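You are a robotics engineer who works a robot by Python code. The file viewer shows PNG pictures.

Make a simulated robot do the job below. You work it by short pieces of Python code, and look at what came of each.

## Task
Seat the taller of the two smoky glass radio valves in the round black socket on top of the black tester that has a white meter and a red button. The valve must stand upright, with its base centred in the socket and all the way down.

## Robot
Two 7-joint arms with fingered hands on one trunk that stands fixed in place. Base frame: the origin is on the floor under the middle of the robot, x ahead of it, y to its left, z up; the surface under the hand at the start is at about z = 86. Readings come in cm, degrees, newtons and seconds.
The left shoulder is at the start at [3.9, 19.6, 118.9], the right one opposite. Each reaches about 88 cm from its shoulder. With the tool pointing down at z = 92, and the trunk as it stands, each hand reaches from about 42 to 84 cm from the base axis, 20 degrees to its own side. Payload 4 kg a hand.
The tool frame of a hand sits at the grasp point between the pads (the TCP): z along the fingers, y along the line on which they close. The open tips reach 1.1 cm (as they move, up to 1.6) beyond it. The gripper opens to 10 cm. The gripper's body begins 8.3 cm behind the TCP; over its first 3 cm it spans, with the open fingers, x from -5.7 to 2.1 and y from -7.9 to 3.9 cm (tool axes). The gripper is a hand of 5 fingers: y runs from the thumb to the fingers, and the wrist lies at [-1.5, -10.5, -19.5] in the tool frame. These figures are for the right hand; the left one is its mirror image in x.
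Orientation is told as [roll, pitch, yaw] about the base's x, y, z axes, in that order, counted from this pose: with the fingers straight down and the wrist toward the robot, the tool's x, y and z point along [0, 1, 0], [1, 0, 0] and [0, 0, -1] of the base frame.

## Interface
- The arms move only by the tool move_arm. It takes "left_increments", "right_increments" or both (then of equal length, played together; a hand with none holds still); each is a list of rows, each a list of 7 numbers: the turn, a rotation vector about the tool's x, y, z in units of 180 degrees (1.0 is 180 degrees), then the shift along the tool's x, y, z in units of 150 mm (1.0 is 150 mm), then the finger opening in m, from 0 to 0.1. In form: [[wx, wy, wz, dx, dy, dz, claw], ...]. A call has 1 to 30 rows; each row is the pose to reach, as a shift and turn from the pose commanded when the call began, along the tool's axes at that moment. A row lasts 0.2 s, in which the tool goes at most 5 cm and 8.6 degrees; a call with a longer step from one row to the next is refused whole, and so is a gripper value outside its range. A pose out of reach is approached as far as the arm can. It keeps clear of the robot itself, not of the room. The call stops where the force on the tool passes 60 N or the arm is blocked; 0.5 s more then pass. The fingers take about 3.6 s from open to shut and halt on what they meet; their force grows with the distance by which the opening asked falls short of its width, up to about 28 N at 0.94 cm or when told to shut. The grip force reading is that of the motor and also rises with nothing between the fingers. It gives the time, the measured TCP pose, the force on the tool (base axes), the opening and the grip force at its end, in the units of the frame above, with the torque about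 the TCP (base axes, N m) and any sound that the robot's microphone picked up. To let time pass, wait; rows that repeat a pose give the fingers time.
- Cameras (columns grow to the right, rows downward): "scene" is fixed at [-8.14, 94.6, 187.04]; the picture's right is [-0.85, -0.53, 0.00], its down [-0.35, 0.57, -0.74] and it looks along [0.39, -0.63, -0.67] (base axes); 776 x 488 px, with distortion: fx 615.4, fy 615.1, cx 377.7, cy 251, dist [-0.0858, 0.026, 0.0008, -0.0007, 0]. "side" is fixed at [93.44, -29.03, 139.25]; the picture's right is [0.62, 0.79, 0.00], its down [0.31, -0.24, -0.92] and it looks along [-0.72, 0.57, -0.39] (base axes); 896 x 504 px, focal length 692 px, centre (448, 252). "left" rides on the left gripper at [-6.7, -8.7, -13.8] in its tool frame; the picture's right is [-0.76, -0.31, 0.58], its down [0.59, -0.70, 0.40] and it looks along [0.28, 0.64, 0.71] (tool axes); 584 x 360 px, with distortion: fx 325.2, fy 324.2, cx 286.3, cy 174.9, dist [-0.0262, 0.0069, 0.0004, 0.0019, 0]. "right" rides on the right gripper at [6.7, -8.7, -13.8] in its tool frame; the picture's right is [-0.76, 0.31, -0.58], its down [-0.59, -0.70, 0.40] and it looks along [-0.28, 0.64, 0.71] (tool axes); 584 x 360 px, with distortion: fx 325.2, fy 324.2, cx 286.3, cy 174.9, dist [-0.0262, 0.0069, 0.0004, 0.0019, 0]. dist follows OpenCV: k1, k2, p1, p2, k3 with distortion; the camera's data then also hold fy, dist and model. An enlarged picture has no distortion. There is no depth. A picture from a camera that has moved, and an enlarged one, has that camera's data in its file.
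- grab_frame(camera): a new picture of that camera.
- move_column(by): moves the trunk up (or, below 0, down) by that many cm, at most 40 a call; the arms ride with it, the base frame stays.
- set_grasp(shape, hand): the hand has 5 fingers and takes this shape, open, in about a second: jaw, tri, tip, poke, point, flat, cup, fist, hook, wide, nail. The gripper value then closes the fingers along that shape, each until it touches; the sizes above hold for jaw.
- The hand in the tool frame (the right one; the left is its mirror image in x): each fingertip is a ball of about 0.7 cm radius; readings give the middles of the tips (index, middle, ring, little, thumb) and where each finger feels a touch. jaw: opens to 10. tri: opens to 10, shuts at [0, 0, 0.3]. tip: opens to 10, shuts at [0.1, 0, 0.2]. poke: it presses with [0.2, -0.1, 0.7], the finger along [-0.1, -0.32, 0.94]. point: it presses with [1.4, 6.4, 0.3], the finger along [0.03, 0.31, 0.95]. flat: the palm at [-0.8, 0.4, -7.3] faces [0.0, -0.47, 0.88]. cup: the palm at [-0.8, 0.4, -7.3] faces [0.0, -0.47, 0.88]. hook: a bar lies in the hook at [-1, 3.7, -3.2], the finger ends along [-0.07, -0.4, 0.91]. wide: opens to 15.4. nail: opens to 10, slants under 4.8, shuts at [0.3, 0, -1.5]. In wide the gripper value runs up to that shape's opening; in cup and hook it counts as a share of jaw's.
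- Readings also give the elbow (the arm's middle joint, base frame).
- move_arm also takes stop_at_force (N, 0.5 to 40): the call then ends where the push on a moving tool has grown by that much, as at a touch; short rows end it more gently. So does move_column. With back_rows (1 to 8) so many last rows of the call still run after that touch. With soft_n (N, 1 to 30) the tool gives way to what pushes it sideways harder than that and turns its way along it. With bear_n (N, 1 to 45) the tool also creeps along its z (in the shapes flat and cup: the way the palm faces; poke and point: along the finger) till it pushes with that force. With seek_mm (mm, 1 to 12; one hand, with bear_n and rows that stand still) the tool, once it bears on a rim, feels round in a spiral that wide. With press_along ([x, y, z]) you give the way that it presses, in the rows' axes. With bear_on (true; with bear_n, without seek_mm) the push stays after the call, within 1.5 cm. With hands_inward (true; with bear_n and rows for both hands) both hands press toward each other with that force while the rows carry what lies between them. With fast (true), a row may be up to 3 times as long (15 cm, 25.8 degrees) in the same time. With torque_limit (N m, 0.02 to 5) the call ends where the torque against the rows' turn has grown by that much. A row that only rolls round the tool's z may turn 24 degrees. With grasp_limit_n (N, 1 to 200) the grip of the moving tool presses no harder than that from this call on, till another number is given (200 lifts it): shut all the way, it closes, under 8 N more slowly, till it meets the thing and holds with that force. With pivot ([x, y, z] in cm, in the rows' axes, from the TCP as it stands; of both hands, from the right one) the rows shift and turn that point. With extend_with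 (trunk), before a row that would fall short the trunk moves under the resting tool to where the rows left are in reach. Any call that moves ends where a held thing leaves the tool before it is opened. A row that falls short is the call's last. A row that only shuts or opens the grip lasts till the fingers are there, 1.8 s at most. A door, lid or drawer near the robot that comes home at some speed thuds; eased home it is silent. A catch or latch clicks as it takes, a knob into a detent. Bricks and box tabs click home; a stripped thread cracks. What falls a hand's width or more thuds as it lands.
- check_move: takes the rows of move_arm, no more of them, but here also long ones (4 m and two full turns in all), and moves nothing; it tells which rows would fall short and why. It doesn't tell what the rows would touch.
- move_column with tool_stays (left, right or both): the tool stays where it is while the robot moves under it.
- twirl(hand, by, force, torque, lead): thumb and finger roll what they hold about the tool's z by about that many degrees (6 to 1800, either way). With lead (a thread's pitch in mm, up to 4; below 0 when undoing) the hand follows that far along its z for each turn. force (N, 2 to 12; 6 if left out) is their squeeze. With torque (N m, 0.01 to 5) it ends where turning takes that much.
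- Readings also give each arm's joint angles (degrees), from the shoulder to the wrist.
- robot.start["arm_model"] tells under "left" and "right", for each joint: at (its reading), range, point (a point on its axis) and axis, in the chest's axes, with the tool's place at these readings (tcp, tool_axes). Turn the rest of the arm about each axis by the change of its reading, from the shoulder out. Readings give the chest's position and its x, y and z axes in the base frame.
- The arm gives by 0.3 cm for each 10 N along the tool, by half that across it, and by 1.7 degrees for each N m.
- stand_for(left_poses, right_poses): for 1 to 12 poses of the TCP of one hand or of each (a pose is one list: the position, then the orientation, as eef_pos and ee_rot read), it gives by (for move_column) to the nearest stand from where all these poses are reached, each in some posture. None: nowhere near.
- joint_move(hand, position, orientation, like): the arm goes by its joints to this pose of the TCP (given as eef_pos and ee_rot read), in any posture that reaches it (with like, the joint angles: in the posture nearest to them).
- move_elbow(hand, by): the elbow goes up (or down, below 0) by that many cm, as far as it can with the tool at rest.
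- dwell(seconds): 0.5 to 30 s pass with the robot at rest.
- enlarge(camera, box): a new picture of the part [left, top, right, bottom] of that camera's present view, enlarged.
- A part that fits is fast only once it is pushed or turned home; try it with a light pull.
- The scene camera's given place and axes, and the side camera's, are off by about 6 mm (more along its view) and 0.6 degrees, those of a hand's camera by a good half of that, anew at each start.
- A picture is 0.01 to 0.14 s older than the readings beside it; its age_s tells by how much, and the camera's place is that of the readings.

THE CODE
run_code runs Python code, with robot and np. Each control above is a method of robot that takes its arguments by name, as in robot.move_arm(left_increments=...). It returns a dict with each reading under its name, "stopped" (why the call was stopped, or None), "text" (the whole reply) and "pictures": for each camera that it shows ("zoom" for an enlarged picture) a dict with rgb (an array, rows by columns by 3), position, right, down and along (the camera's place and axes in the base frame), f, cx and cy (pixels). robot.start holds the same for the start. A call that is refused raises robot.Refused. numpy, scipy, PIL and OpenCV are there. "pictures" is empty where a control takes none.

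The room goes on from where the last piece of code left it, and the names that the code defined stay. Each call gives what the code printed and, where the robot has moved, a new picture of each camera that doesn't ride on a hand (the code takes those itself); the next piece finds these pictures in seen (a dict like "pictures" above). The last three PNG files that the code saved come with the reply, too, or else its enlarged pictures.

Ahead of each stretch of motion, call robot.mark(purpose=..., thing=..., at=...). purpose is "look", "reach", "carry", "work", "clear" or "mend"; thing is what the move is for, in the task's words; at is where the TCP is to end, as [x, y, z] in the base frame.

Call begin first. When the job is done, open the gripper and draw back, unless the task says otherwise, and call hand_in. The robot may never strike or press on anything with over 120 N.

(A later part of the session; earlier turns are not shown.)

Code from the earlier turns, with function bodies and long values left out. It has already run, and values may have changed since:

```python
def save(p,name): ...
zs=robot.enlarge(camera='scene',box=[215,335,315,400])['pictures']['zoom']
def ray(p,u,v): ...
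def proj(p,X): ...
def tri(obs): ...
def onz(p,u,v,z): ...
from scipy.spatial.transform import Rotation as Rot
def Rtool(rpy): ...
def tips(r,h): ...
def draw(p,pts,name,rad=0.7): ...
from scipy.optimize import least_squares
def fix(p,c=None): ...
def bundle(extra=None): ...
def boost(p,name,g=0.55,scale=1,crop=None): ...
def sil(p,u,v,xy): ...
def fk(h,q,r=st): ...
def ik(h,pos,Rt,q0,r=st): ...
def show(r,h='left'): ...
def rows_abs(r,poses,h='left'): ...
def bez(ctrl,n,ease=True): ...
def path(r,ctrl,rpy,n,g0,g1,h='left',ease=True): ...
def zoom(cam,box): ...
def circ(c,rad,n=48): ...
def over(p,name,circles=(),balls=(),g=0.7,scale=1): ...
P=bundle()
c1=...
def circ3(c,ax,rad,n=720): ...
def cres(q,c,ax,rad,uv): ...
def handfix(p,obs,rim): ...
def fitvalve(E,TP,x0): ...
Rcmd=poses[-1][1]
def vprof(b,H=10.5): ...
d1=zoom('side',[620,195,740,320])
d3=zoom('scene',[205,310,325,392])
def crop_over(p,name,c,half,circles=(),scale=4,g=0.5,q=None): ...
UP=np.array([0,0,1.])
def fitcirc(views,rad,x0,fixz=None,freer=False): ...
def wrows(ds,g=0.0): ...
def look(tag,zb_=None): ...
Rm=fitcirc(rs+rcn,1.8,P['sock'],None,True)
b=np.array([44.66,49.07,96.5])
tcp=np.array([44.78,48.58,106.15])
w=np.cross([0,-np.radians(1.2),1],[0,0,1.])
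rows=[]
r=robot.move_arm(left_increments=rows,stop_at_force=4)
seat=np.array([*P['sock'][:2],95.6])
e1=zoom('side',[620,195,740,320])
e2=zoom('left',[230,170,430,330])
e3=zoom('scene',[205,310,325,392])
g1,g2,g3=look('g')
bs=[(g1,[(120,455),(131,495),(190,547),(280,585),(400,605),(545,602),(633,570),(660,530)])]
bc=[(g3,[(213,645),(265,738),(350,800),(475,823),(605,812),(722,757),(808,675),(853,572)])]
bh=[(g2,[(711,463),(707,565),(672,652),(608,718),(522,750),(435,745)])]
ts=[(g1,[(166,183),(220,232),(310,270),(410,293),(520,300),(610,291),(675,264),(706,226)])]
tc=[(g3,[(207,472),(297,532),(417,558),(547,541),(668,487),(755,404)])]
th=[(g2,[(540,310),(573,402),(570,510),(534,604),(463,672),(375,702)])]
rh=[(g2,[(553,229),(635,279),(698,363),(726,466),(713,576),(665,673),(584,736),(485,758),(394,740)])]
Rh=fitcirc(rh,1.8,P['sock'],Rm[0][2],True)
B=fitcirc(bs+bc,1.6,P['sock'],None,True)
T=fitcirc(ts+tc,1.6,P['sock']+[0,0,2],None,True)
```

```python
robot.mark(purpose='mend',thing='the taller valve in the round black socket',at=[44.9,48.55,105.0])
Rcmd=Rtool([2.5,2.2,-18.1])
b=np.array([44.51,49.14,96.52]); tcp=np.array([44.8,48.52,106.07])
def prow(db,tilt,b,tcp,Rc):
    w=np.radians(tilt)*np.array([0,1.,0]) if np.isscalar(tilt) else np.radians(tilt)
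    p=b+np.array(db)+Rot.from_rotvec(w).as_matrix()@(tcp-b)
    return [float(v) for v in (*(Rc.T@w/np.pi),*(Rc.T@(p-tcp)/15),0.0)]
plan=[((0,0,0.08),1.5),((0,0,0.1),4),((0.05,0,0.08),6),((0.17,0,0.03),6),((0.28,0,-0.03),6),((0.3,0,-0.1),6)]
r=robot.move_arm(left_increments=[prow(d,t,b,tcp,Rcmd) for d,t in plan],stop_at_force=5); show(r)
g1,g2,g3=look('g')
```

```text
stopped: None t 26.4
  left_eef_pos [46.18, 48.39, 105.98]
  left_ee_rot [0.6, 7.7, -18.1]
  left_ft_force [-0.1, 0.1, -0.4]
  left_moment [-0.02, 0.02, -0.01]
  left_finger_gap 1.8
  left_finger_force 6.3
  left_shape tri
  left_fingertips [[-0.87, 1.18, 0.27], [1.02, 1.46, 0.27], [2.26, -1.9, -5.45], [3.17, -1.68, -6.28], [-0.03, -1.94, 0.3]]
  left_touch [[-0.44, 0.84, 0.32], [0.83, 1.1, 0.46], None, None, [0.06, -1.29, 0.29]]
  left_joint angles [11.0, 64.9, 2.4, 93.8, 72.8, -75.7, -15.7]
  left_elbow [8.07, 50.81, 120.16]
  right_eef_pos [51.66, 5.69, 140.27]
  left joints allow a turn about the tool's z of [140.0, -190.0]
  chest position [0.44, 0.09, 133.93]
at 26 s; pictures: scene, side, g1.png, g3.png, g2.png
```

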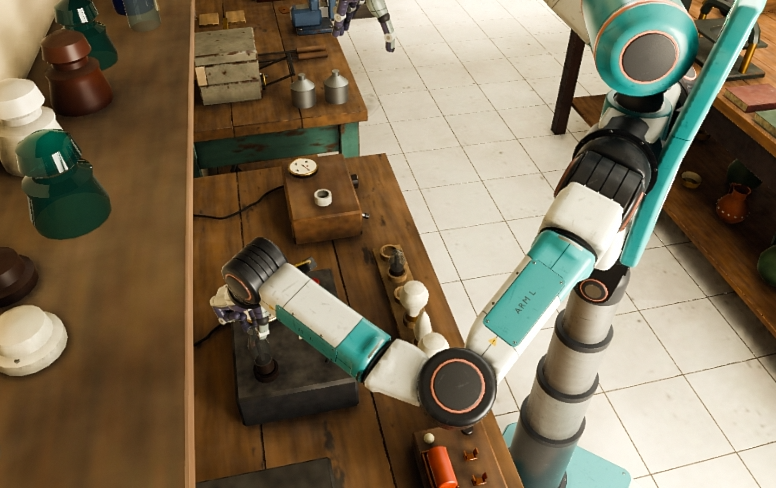

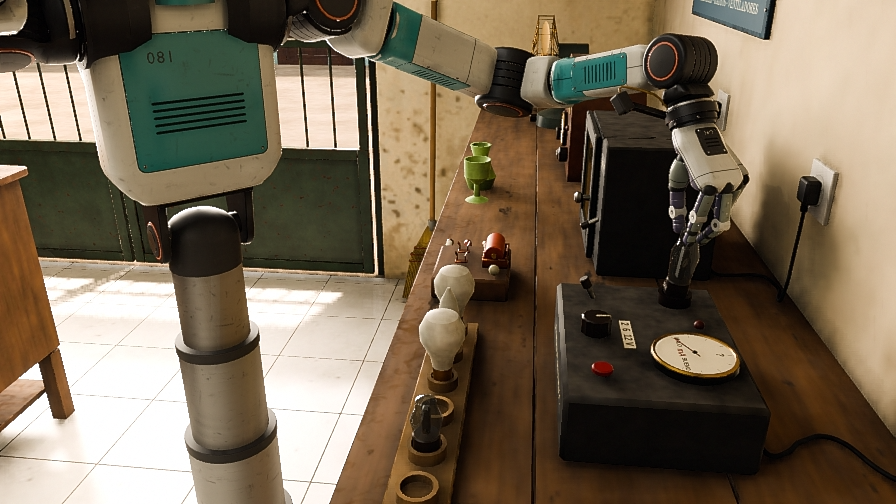

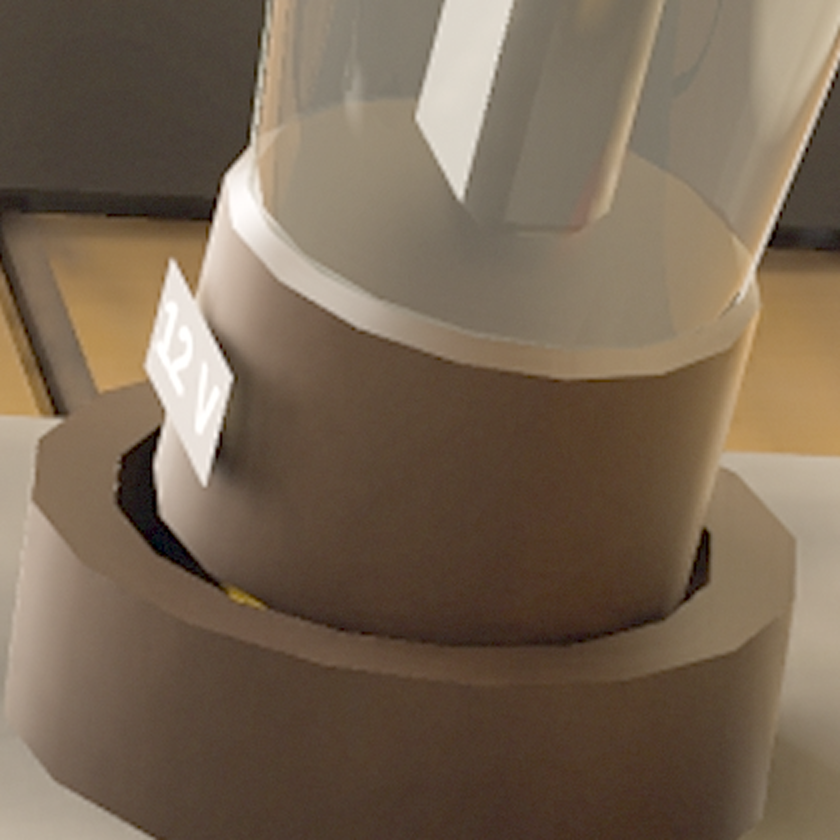

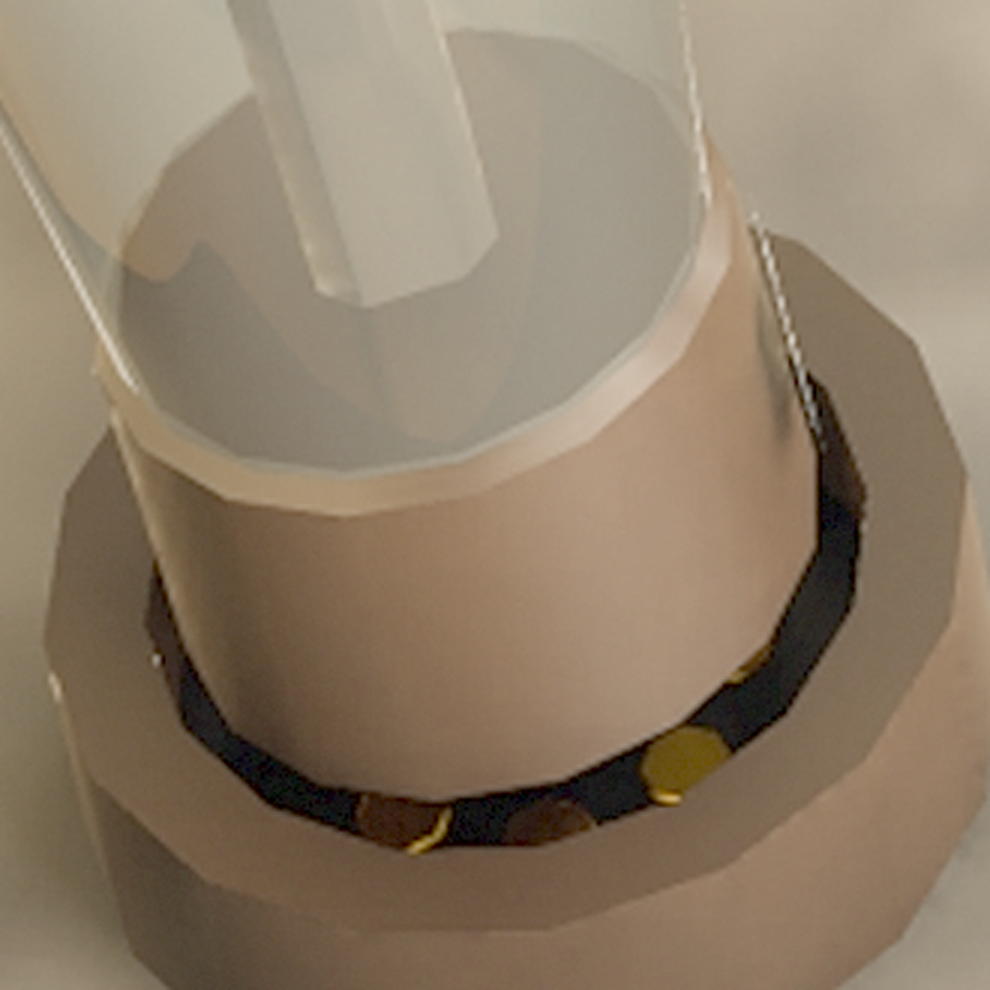

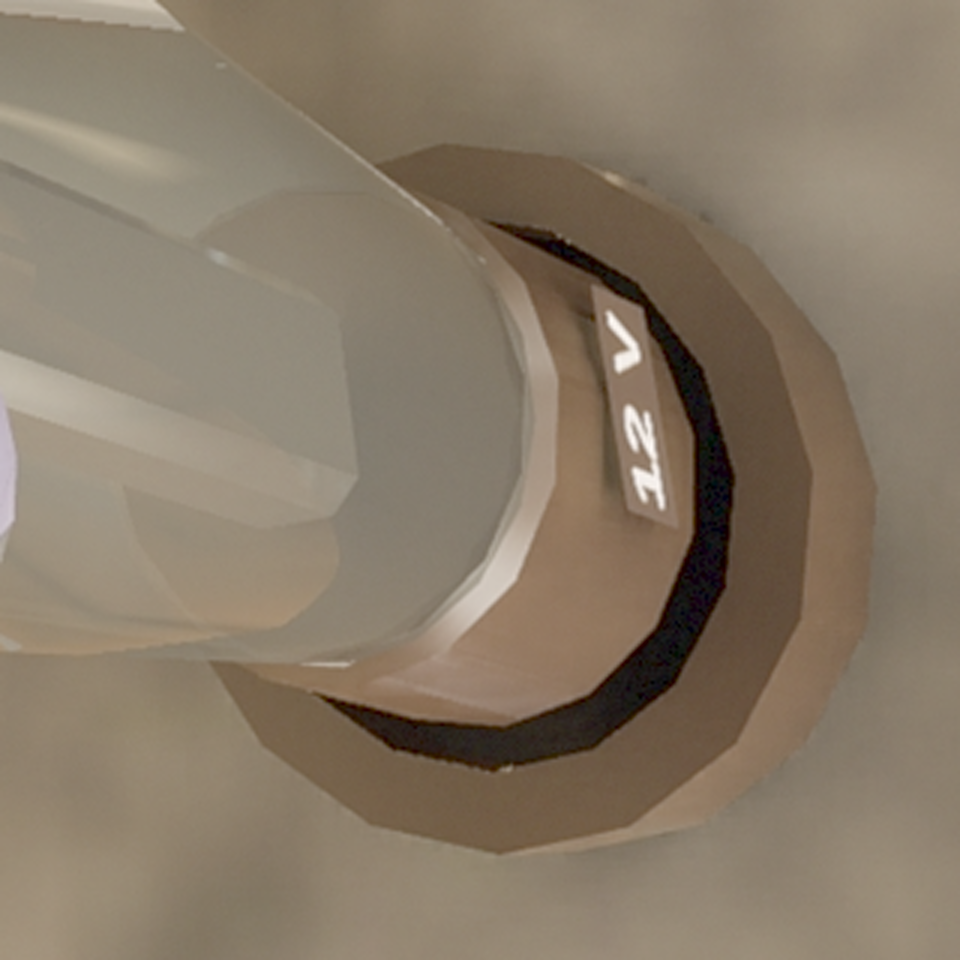

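```python
def fitbase(bot,top,x0):
    def f(x):
        ax=np.array([x[3],x[4],1]);ax/=np.linalg.norm(ax)
        return [cres(q,x[:3],ax,1.6,np.array(uv,float)) for q,l in bot for uv in l]+[cres(q,x[:3]+2.115*ax,ax,1.605,np.array(uv,float)) for q,l in top for uv in l]
    s=least_squares(f,x0); print('edge centre - rim',s.x[:3]-Rm[0][:3],'lean',np.degrees(np.arctan(s.x[3:])),'rms',np.sqrt(np.mean(s.fun**2)).round(3)); return s.x
xb=fitbase([(g1,[(153,470),(162,515),(210,573)]),(g3,[(175,635),(225,722),(310,780),(430,800),(565,783),(682,722),(768,640),(817,540)])],
           [(g1,[(230,222),(277,280),(360,330),(460,365),(565,381),(660,377),(725,353),(758,315)]),(g3,[(138,447),(225,500),(345,518),(475,497),(592,440),(682,358),(727,265)])],[44.8,49.1,96.55,0.1,0])
ax=np.array([xb[3],xb[4],1]);ax/=np.linalg.norm(ax)
b=xb[:3]; off=(b-Rm[0][:3])[:2]
if np.linalg.norm(off)<0.16 and 4<np.degrees(xb[3])<10:
    Rcmd=Rtool([0.6,7.8,-18.1]); tcp=np.array([46.12,48.46,105.92])
    wv=np.degrees(np.cross(ax,UP)); wv=0.5*(wv+np.array([-0.3,-7.0,0])); print(wv)
    plan=[(0.12,0,0),(0.28,0.12,0.2),(0.45,0.35,0.5),(0.6,0.65,0.8),(0.73,0.9,1),(0.84,1,1),(0.94,1,1),(1.03,1,1),(1.12,1,1),(1.21,1,1),(1.3,1,1),(1.39,1,1),(1.48,1,1)]
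    r=robot.move_arm(left_increments=[prow((*(-off*m),-d),wv*k,b,tcp,Rcmd) for d,k,m in plan],stop_at_force=5); show(r)
    seat=np.array([*Rm[0][:2],95.65])
    e1=zoom('side',[620,195,740,320]); over(e1,'e1.png',vprof(seat),g=0.55,scale=2)
    e2=zoom('left',[230,170,430,330]); over(e2,'e2.png',g=0.55,scale=2)
    e3=zoom('scene',[205,310,325,392]); over(e3,'e3.png',vprof(seat),g=0.55,scale=2)
```

```text
edge centre - rim [ 0.08 -0.03 -0.06] lean [ 7.07 -1.04] rms 0.012
[-0.67 -7.02  0.  ]
stopped: stopped in row 12 (left hand): the force on the tool changed by as much as was asked; the commanded pose now lies on the row's line, as far along as the tool got t 29.3
  left_eef_pos [44.87, 48.61, 105.08]
  left_ee_rot [1.7, 1.0, -17.8]
  left_ft_force [1.0, 0.4, 1.3]
  left_moment [0.01, -0.01, 0.01]
  left_finger_gap 1.98
  left_finger_force 8.5
  left_shape tri
  left_fingertips [[-0.92, 1.2, 0.3], [1.02, 1.46, 0.27], [2.26, -1.9, -5.45], [3.17, -1.68, -6.28], [0.05, -1.89, 0.28]]
  left_touch [[-0.51, 0.8, 0.37], [0.81, 1.08, 0.39], None, None, [0.13, -1.32, 0.25]]
  left_joint angles [-3.1, 62.8, 15.1, 98.9, 73.0, -68.6, -18.0]
  left_elbow [4.32, 50.77, 118.65]
  right_eef_pos [51.6, 5.66, 140.29]
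  left joints allow a turn about the tool's z of [160.0, -100.0]
  chest position [0.41, 0.06, 133.93]
  stopped in row 12 (left hand) the force on the tool changed by as much as was asked; the commanded pose now lies on the row's line, as far along as the tool got
at 29 s; pictures: scene, side, e1.png, e2.png, e3.png
```

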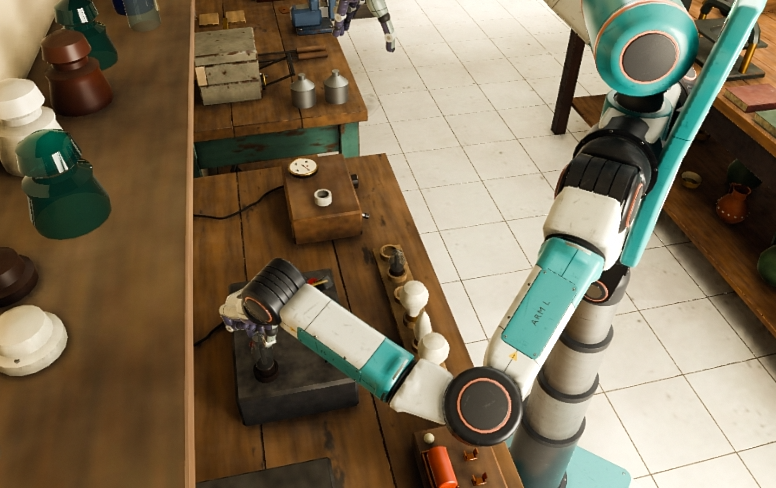

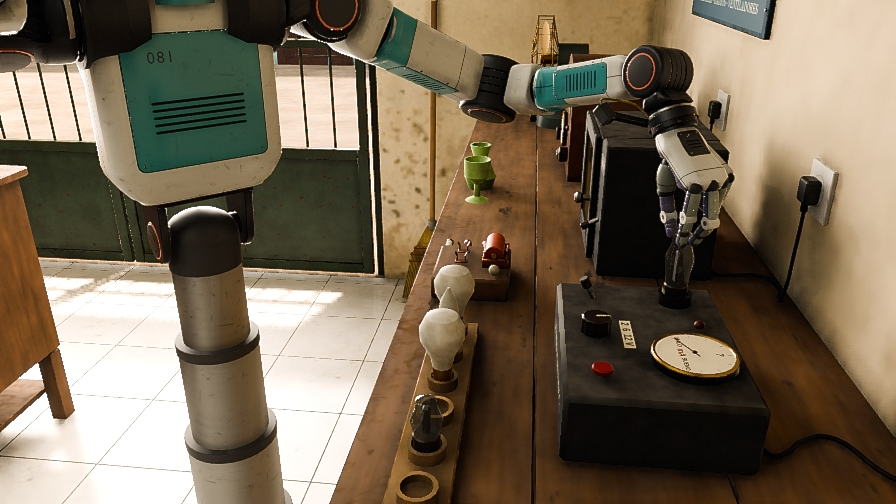

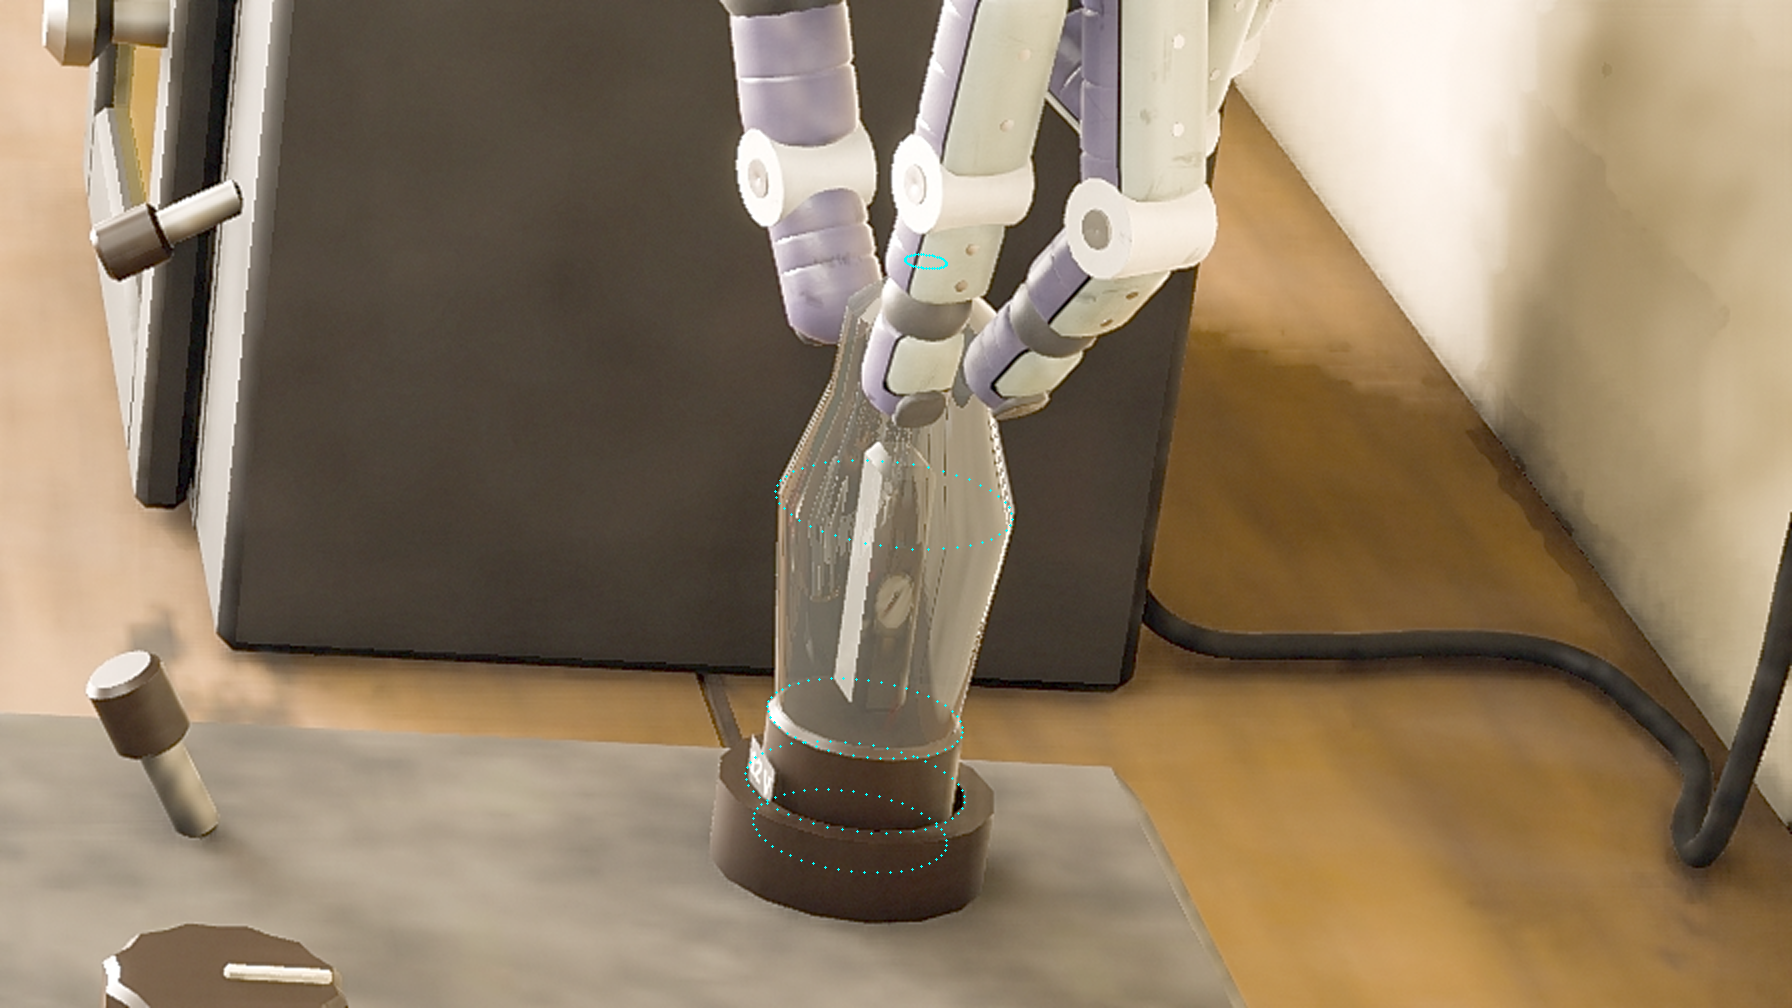

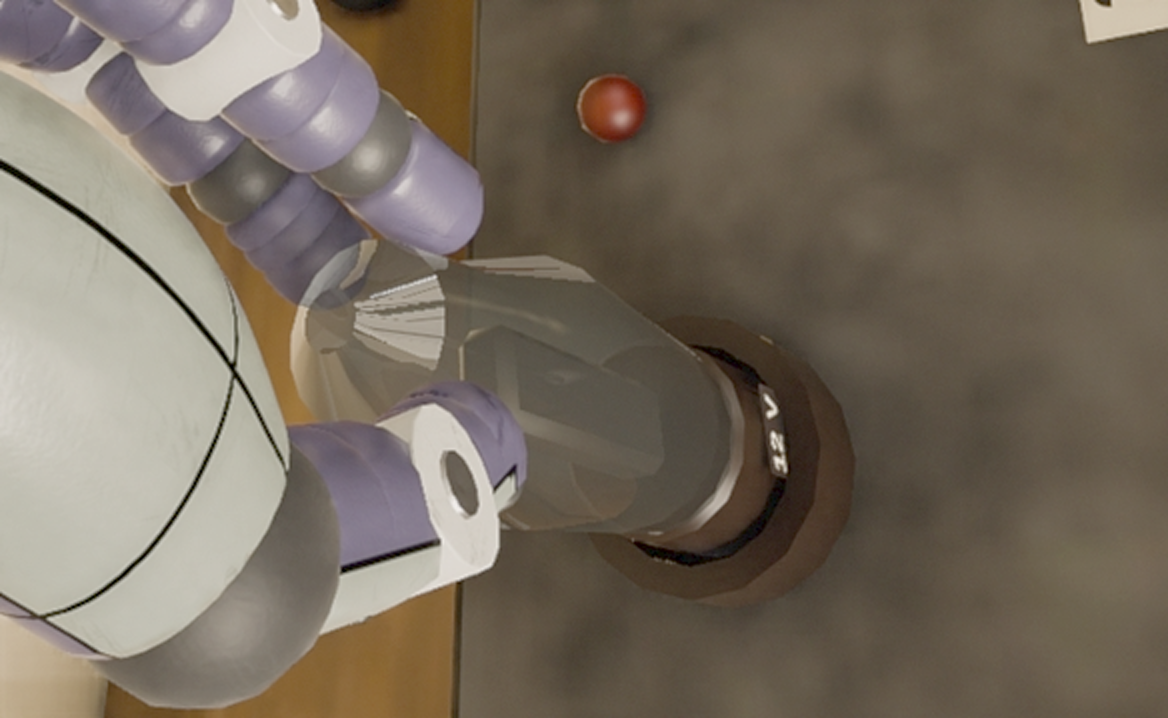

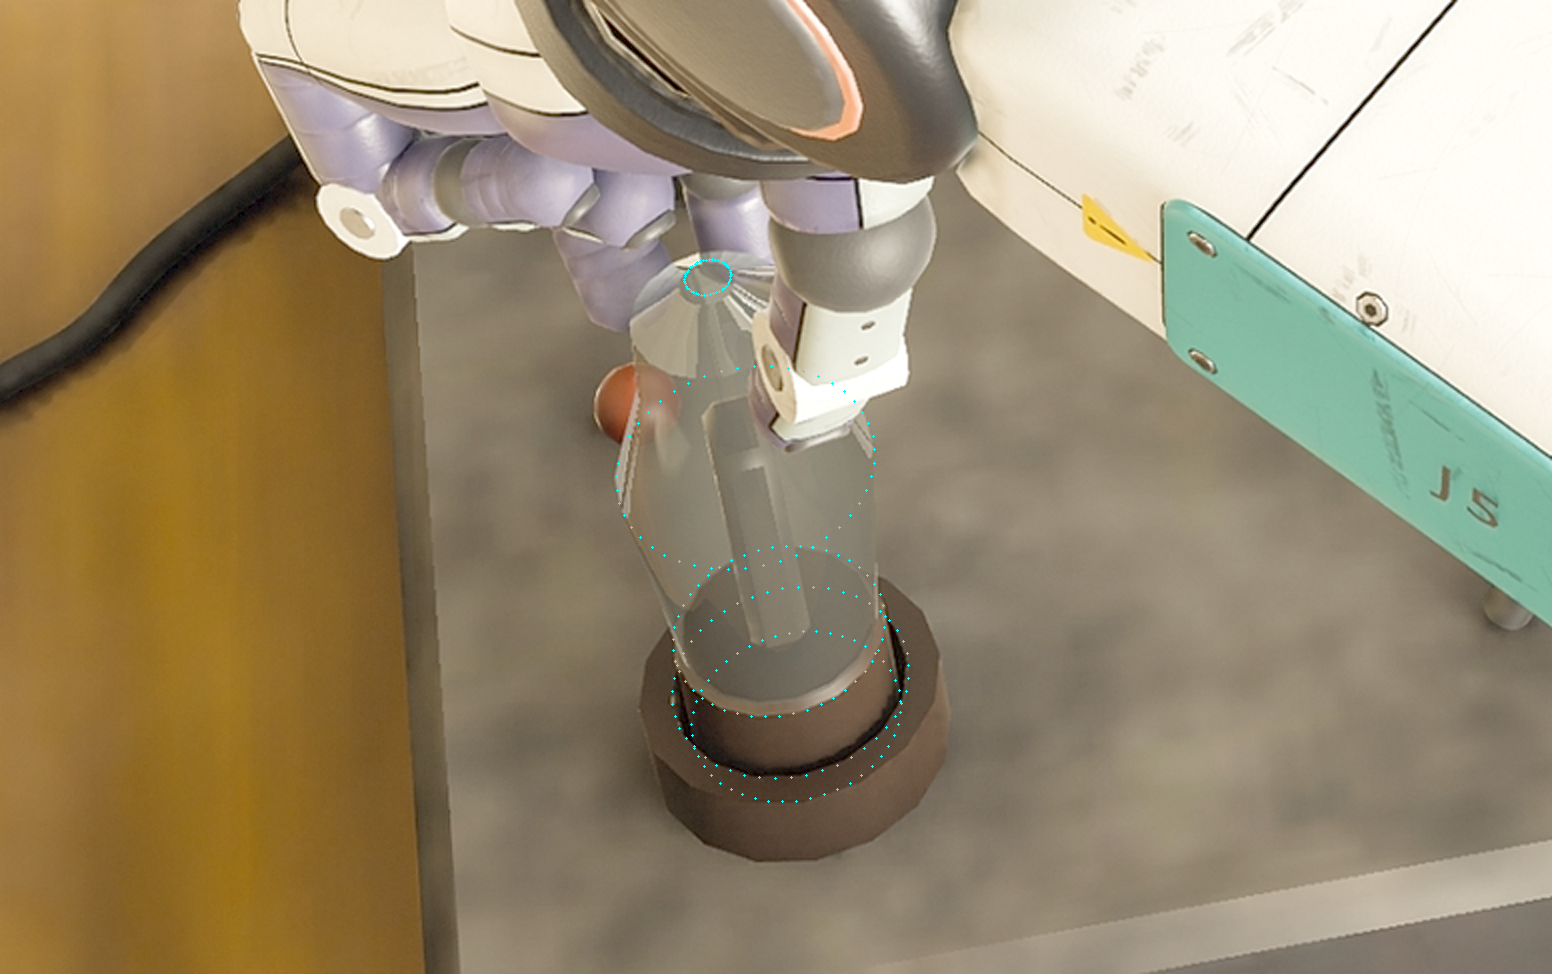

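```python
robot.mark(purpose='clear',thing='the taller smoky glass radio valve',at=[41.0,45.5,119.0])
p0=np.array(r['left_eef_pos'])
rows=[[0,0,0,0,0,0,0.045]]+path(r,[p0+[0,0,7],p0+[0,0,11],[41,45.5,119]],[0,0,-18],9,0.045,0.09)
r=robot.move_arm(left_increments=rows); show(r)
e1=zoom('side',[620,195,740,320]); over(e1,'e1.png',vprof(seat),g=0.55,scale=2)
e3=zoom('scene',[205,310,325,392]); over(e3,'e3.png',vprof(seat),g=0.55,scale=2)
e2=zoom('side',[360,220,790,504]); over(e2,'e2.png',g=0.7)
```

```text
stopped: None t 32.8
  left_eef_pos [41.07, 45.58, 118.98]
  left_ee_rot [0.2, -0.2, -18.3]
  left_ft_force [0.0, 0.3, -0.3]
  left_moment [0.0, 0.0, -0.01]
  left_finger_gap 8.92
  left_finger_force 0.0
  left_shape tri
  left_fingertips [[-0.91, 5.18, 0.27], [0.85, 5.22, 0.39], [2.42, -1.74, -4.16], [3.33, -1.59, -4.91], [-0.02, -5.21, 0.26]]
  left_joint angles [-3.6, 67.8, 32.0, 111.1, 81.3, -85.4, -7.3]
  left_elbow [4.19, 52.09, 121.97]
  right_eef_pos [51.63, 5.68, 140.28]
  left joints allow a turn about the tool's z of [90.0, -190.0]
  chest position [0.43, 0.07, 133.93]
at 33 s; pictures: scene, side, e1.png, e3.png, e2.png
```

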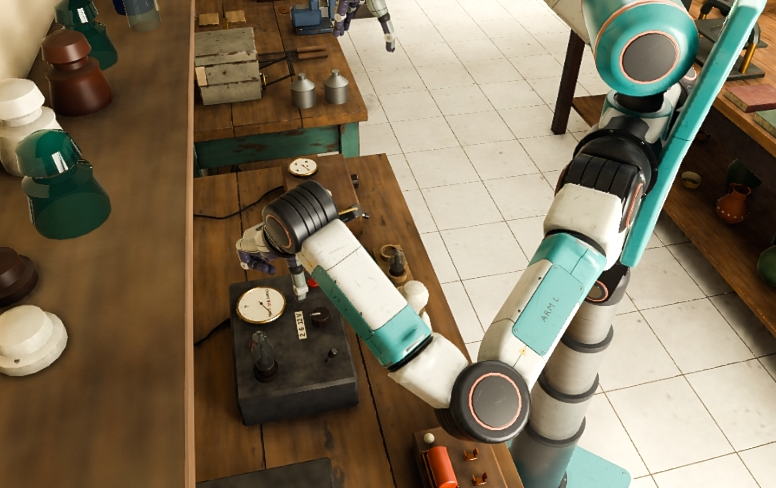

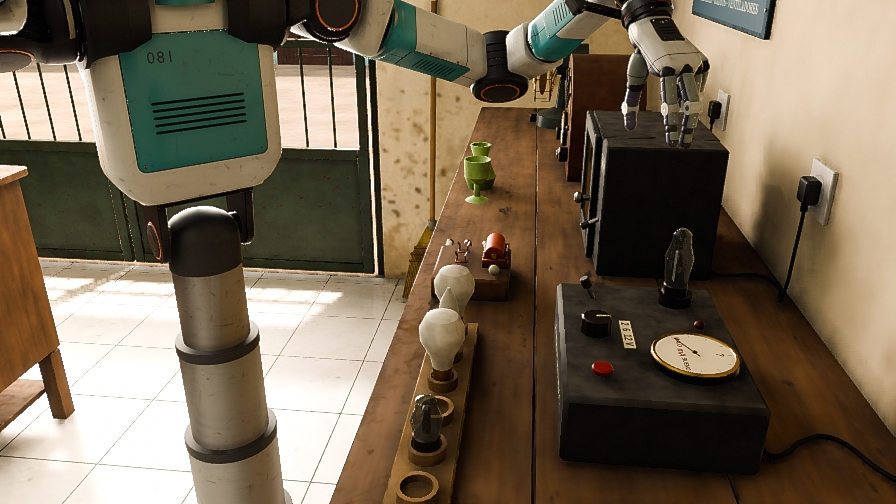

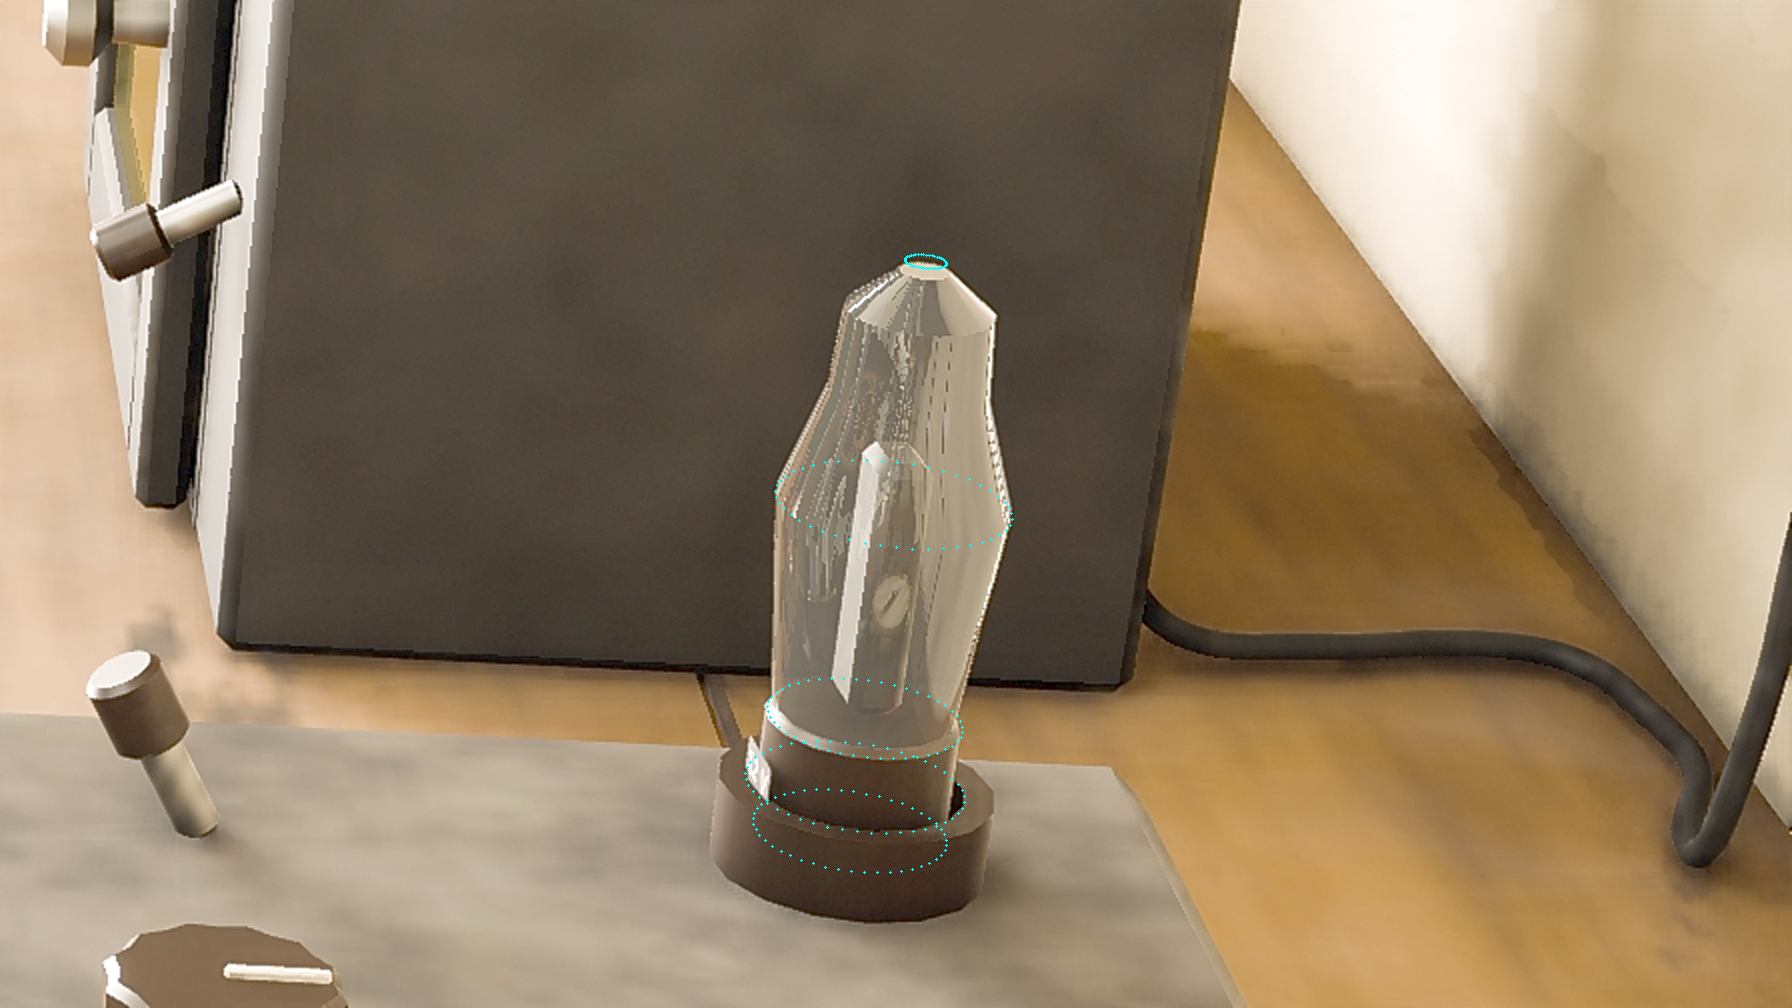

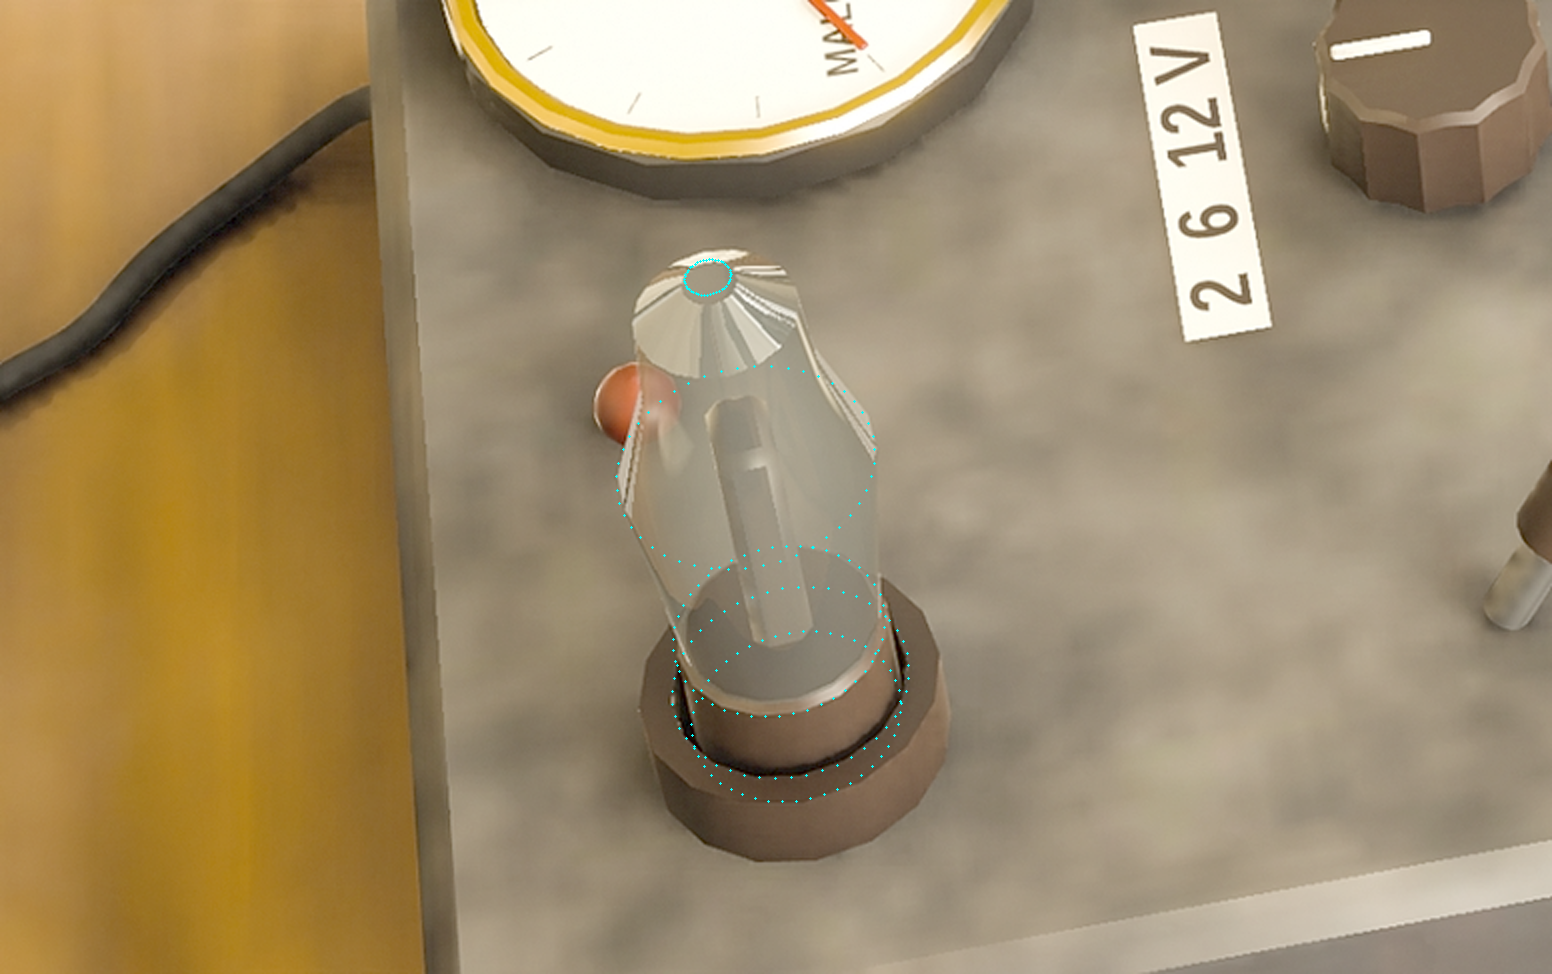

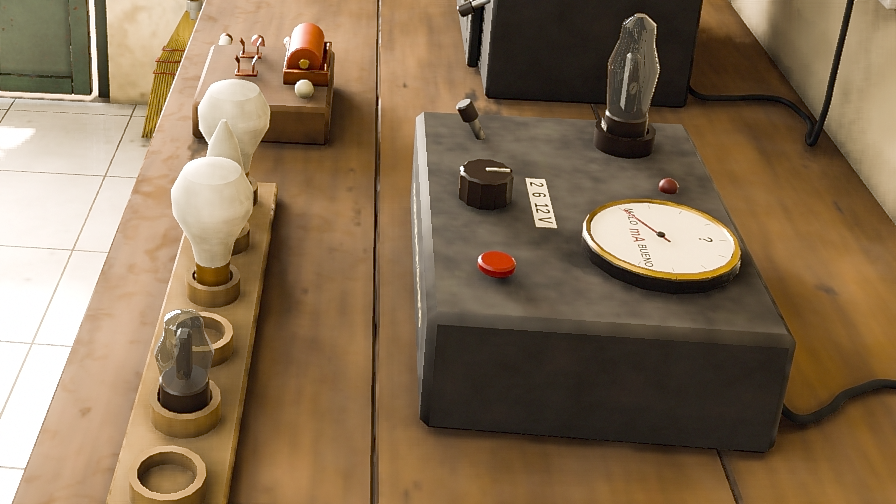

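Request:
hand_in()

```text
Handed in.
```

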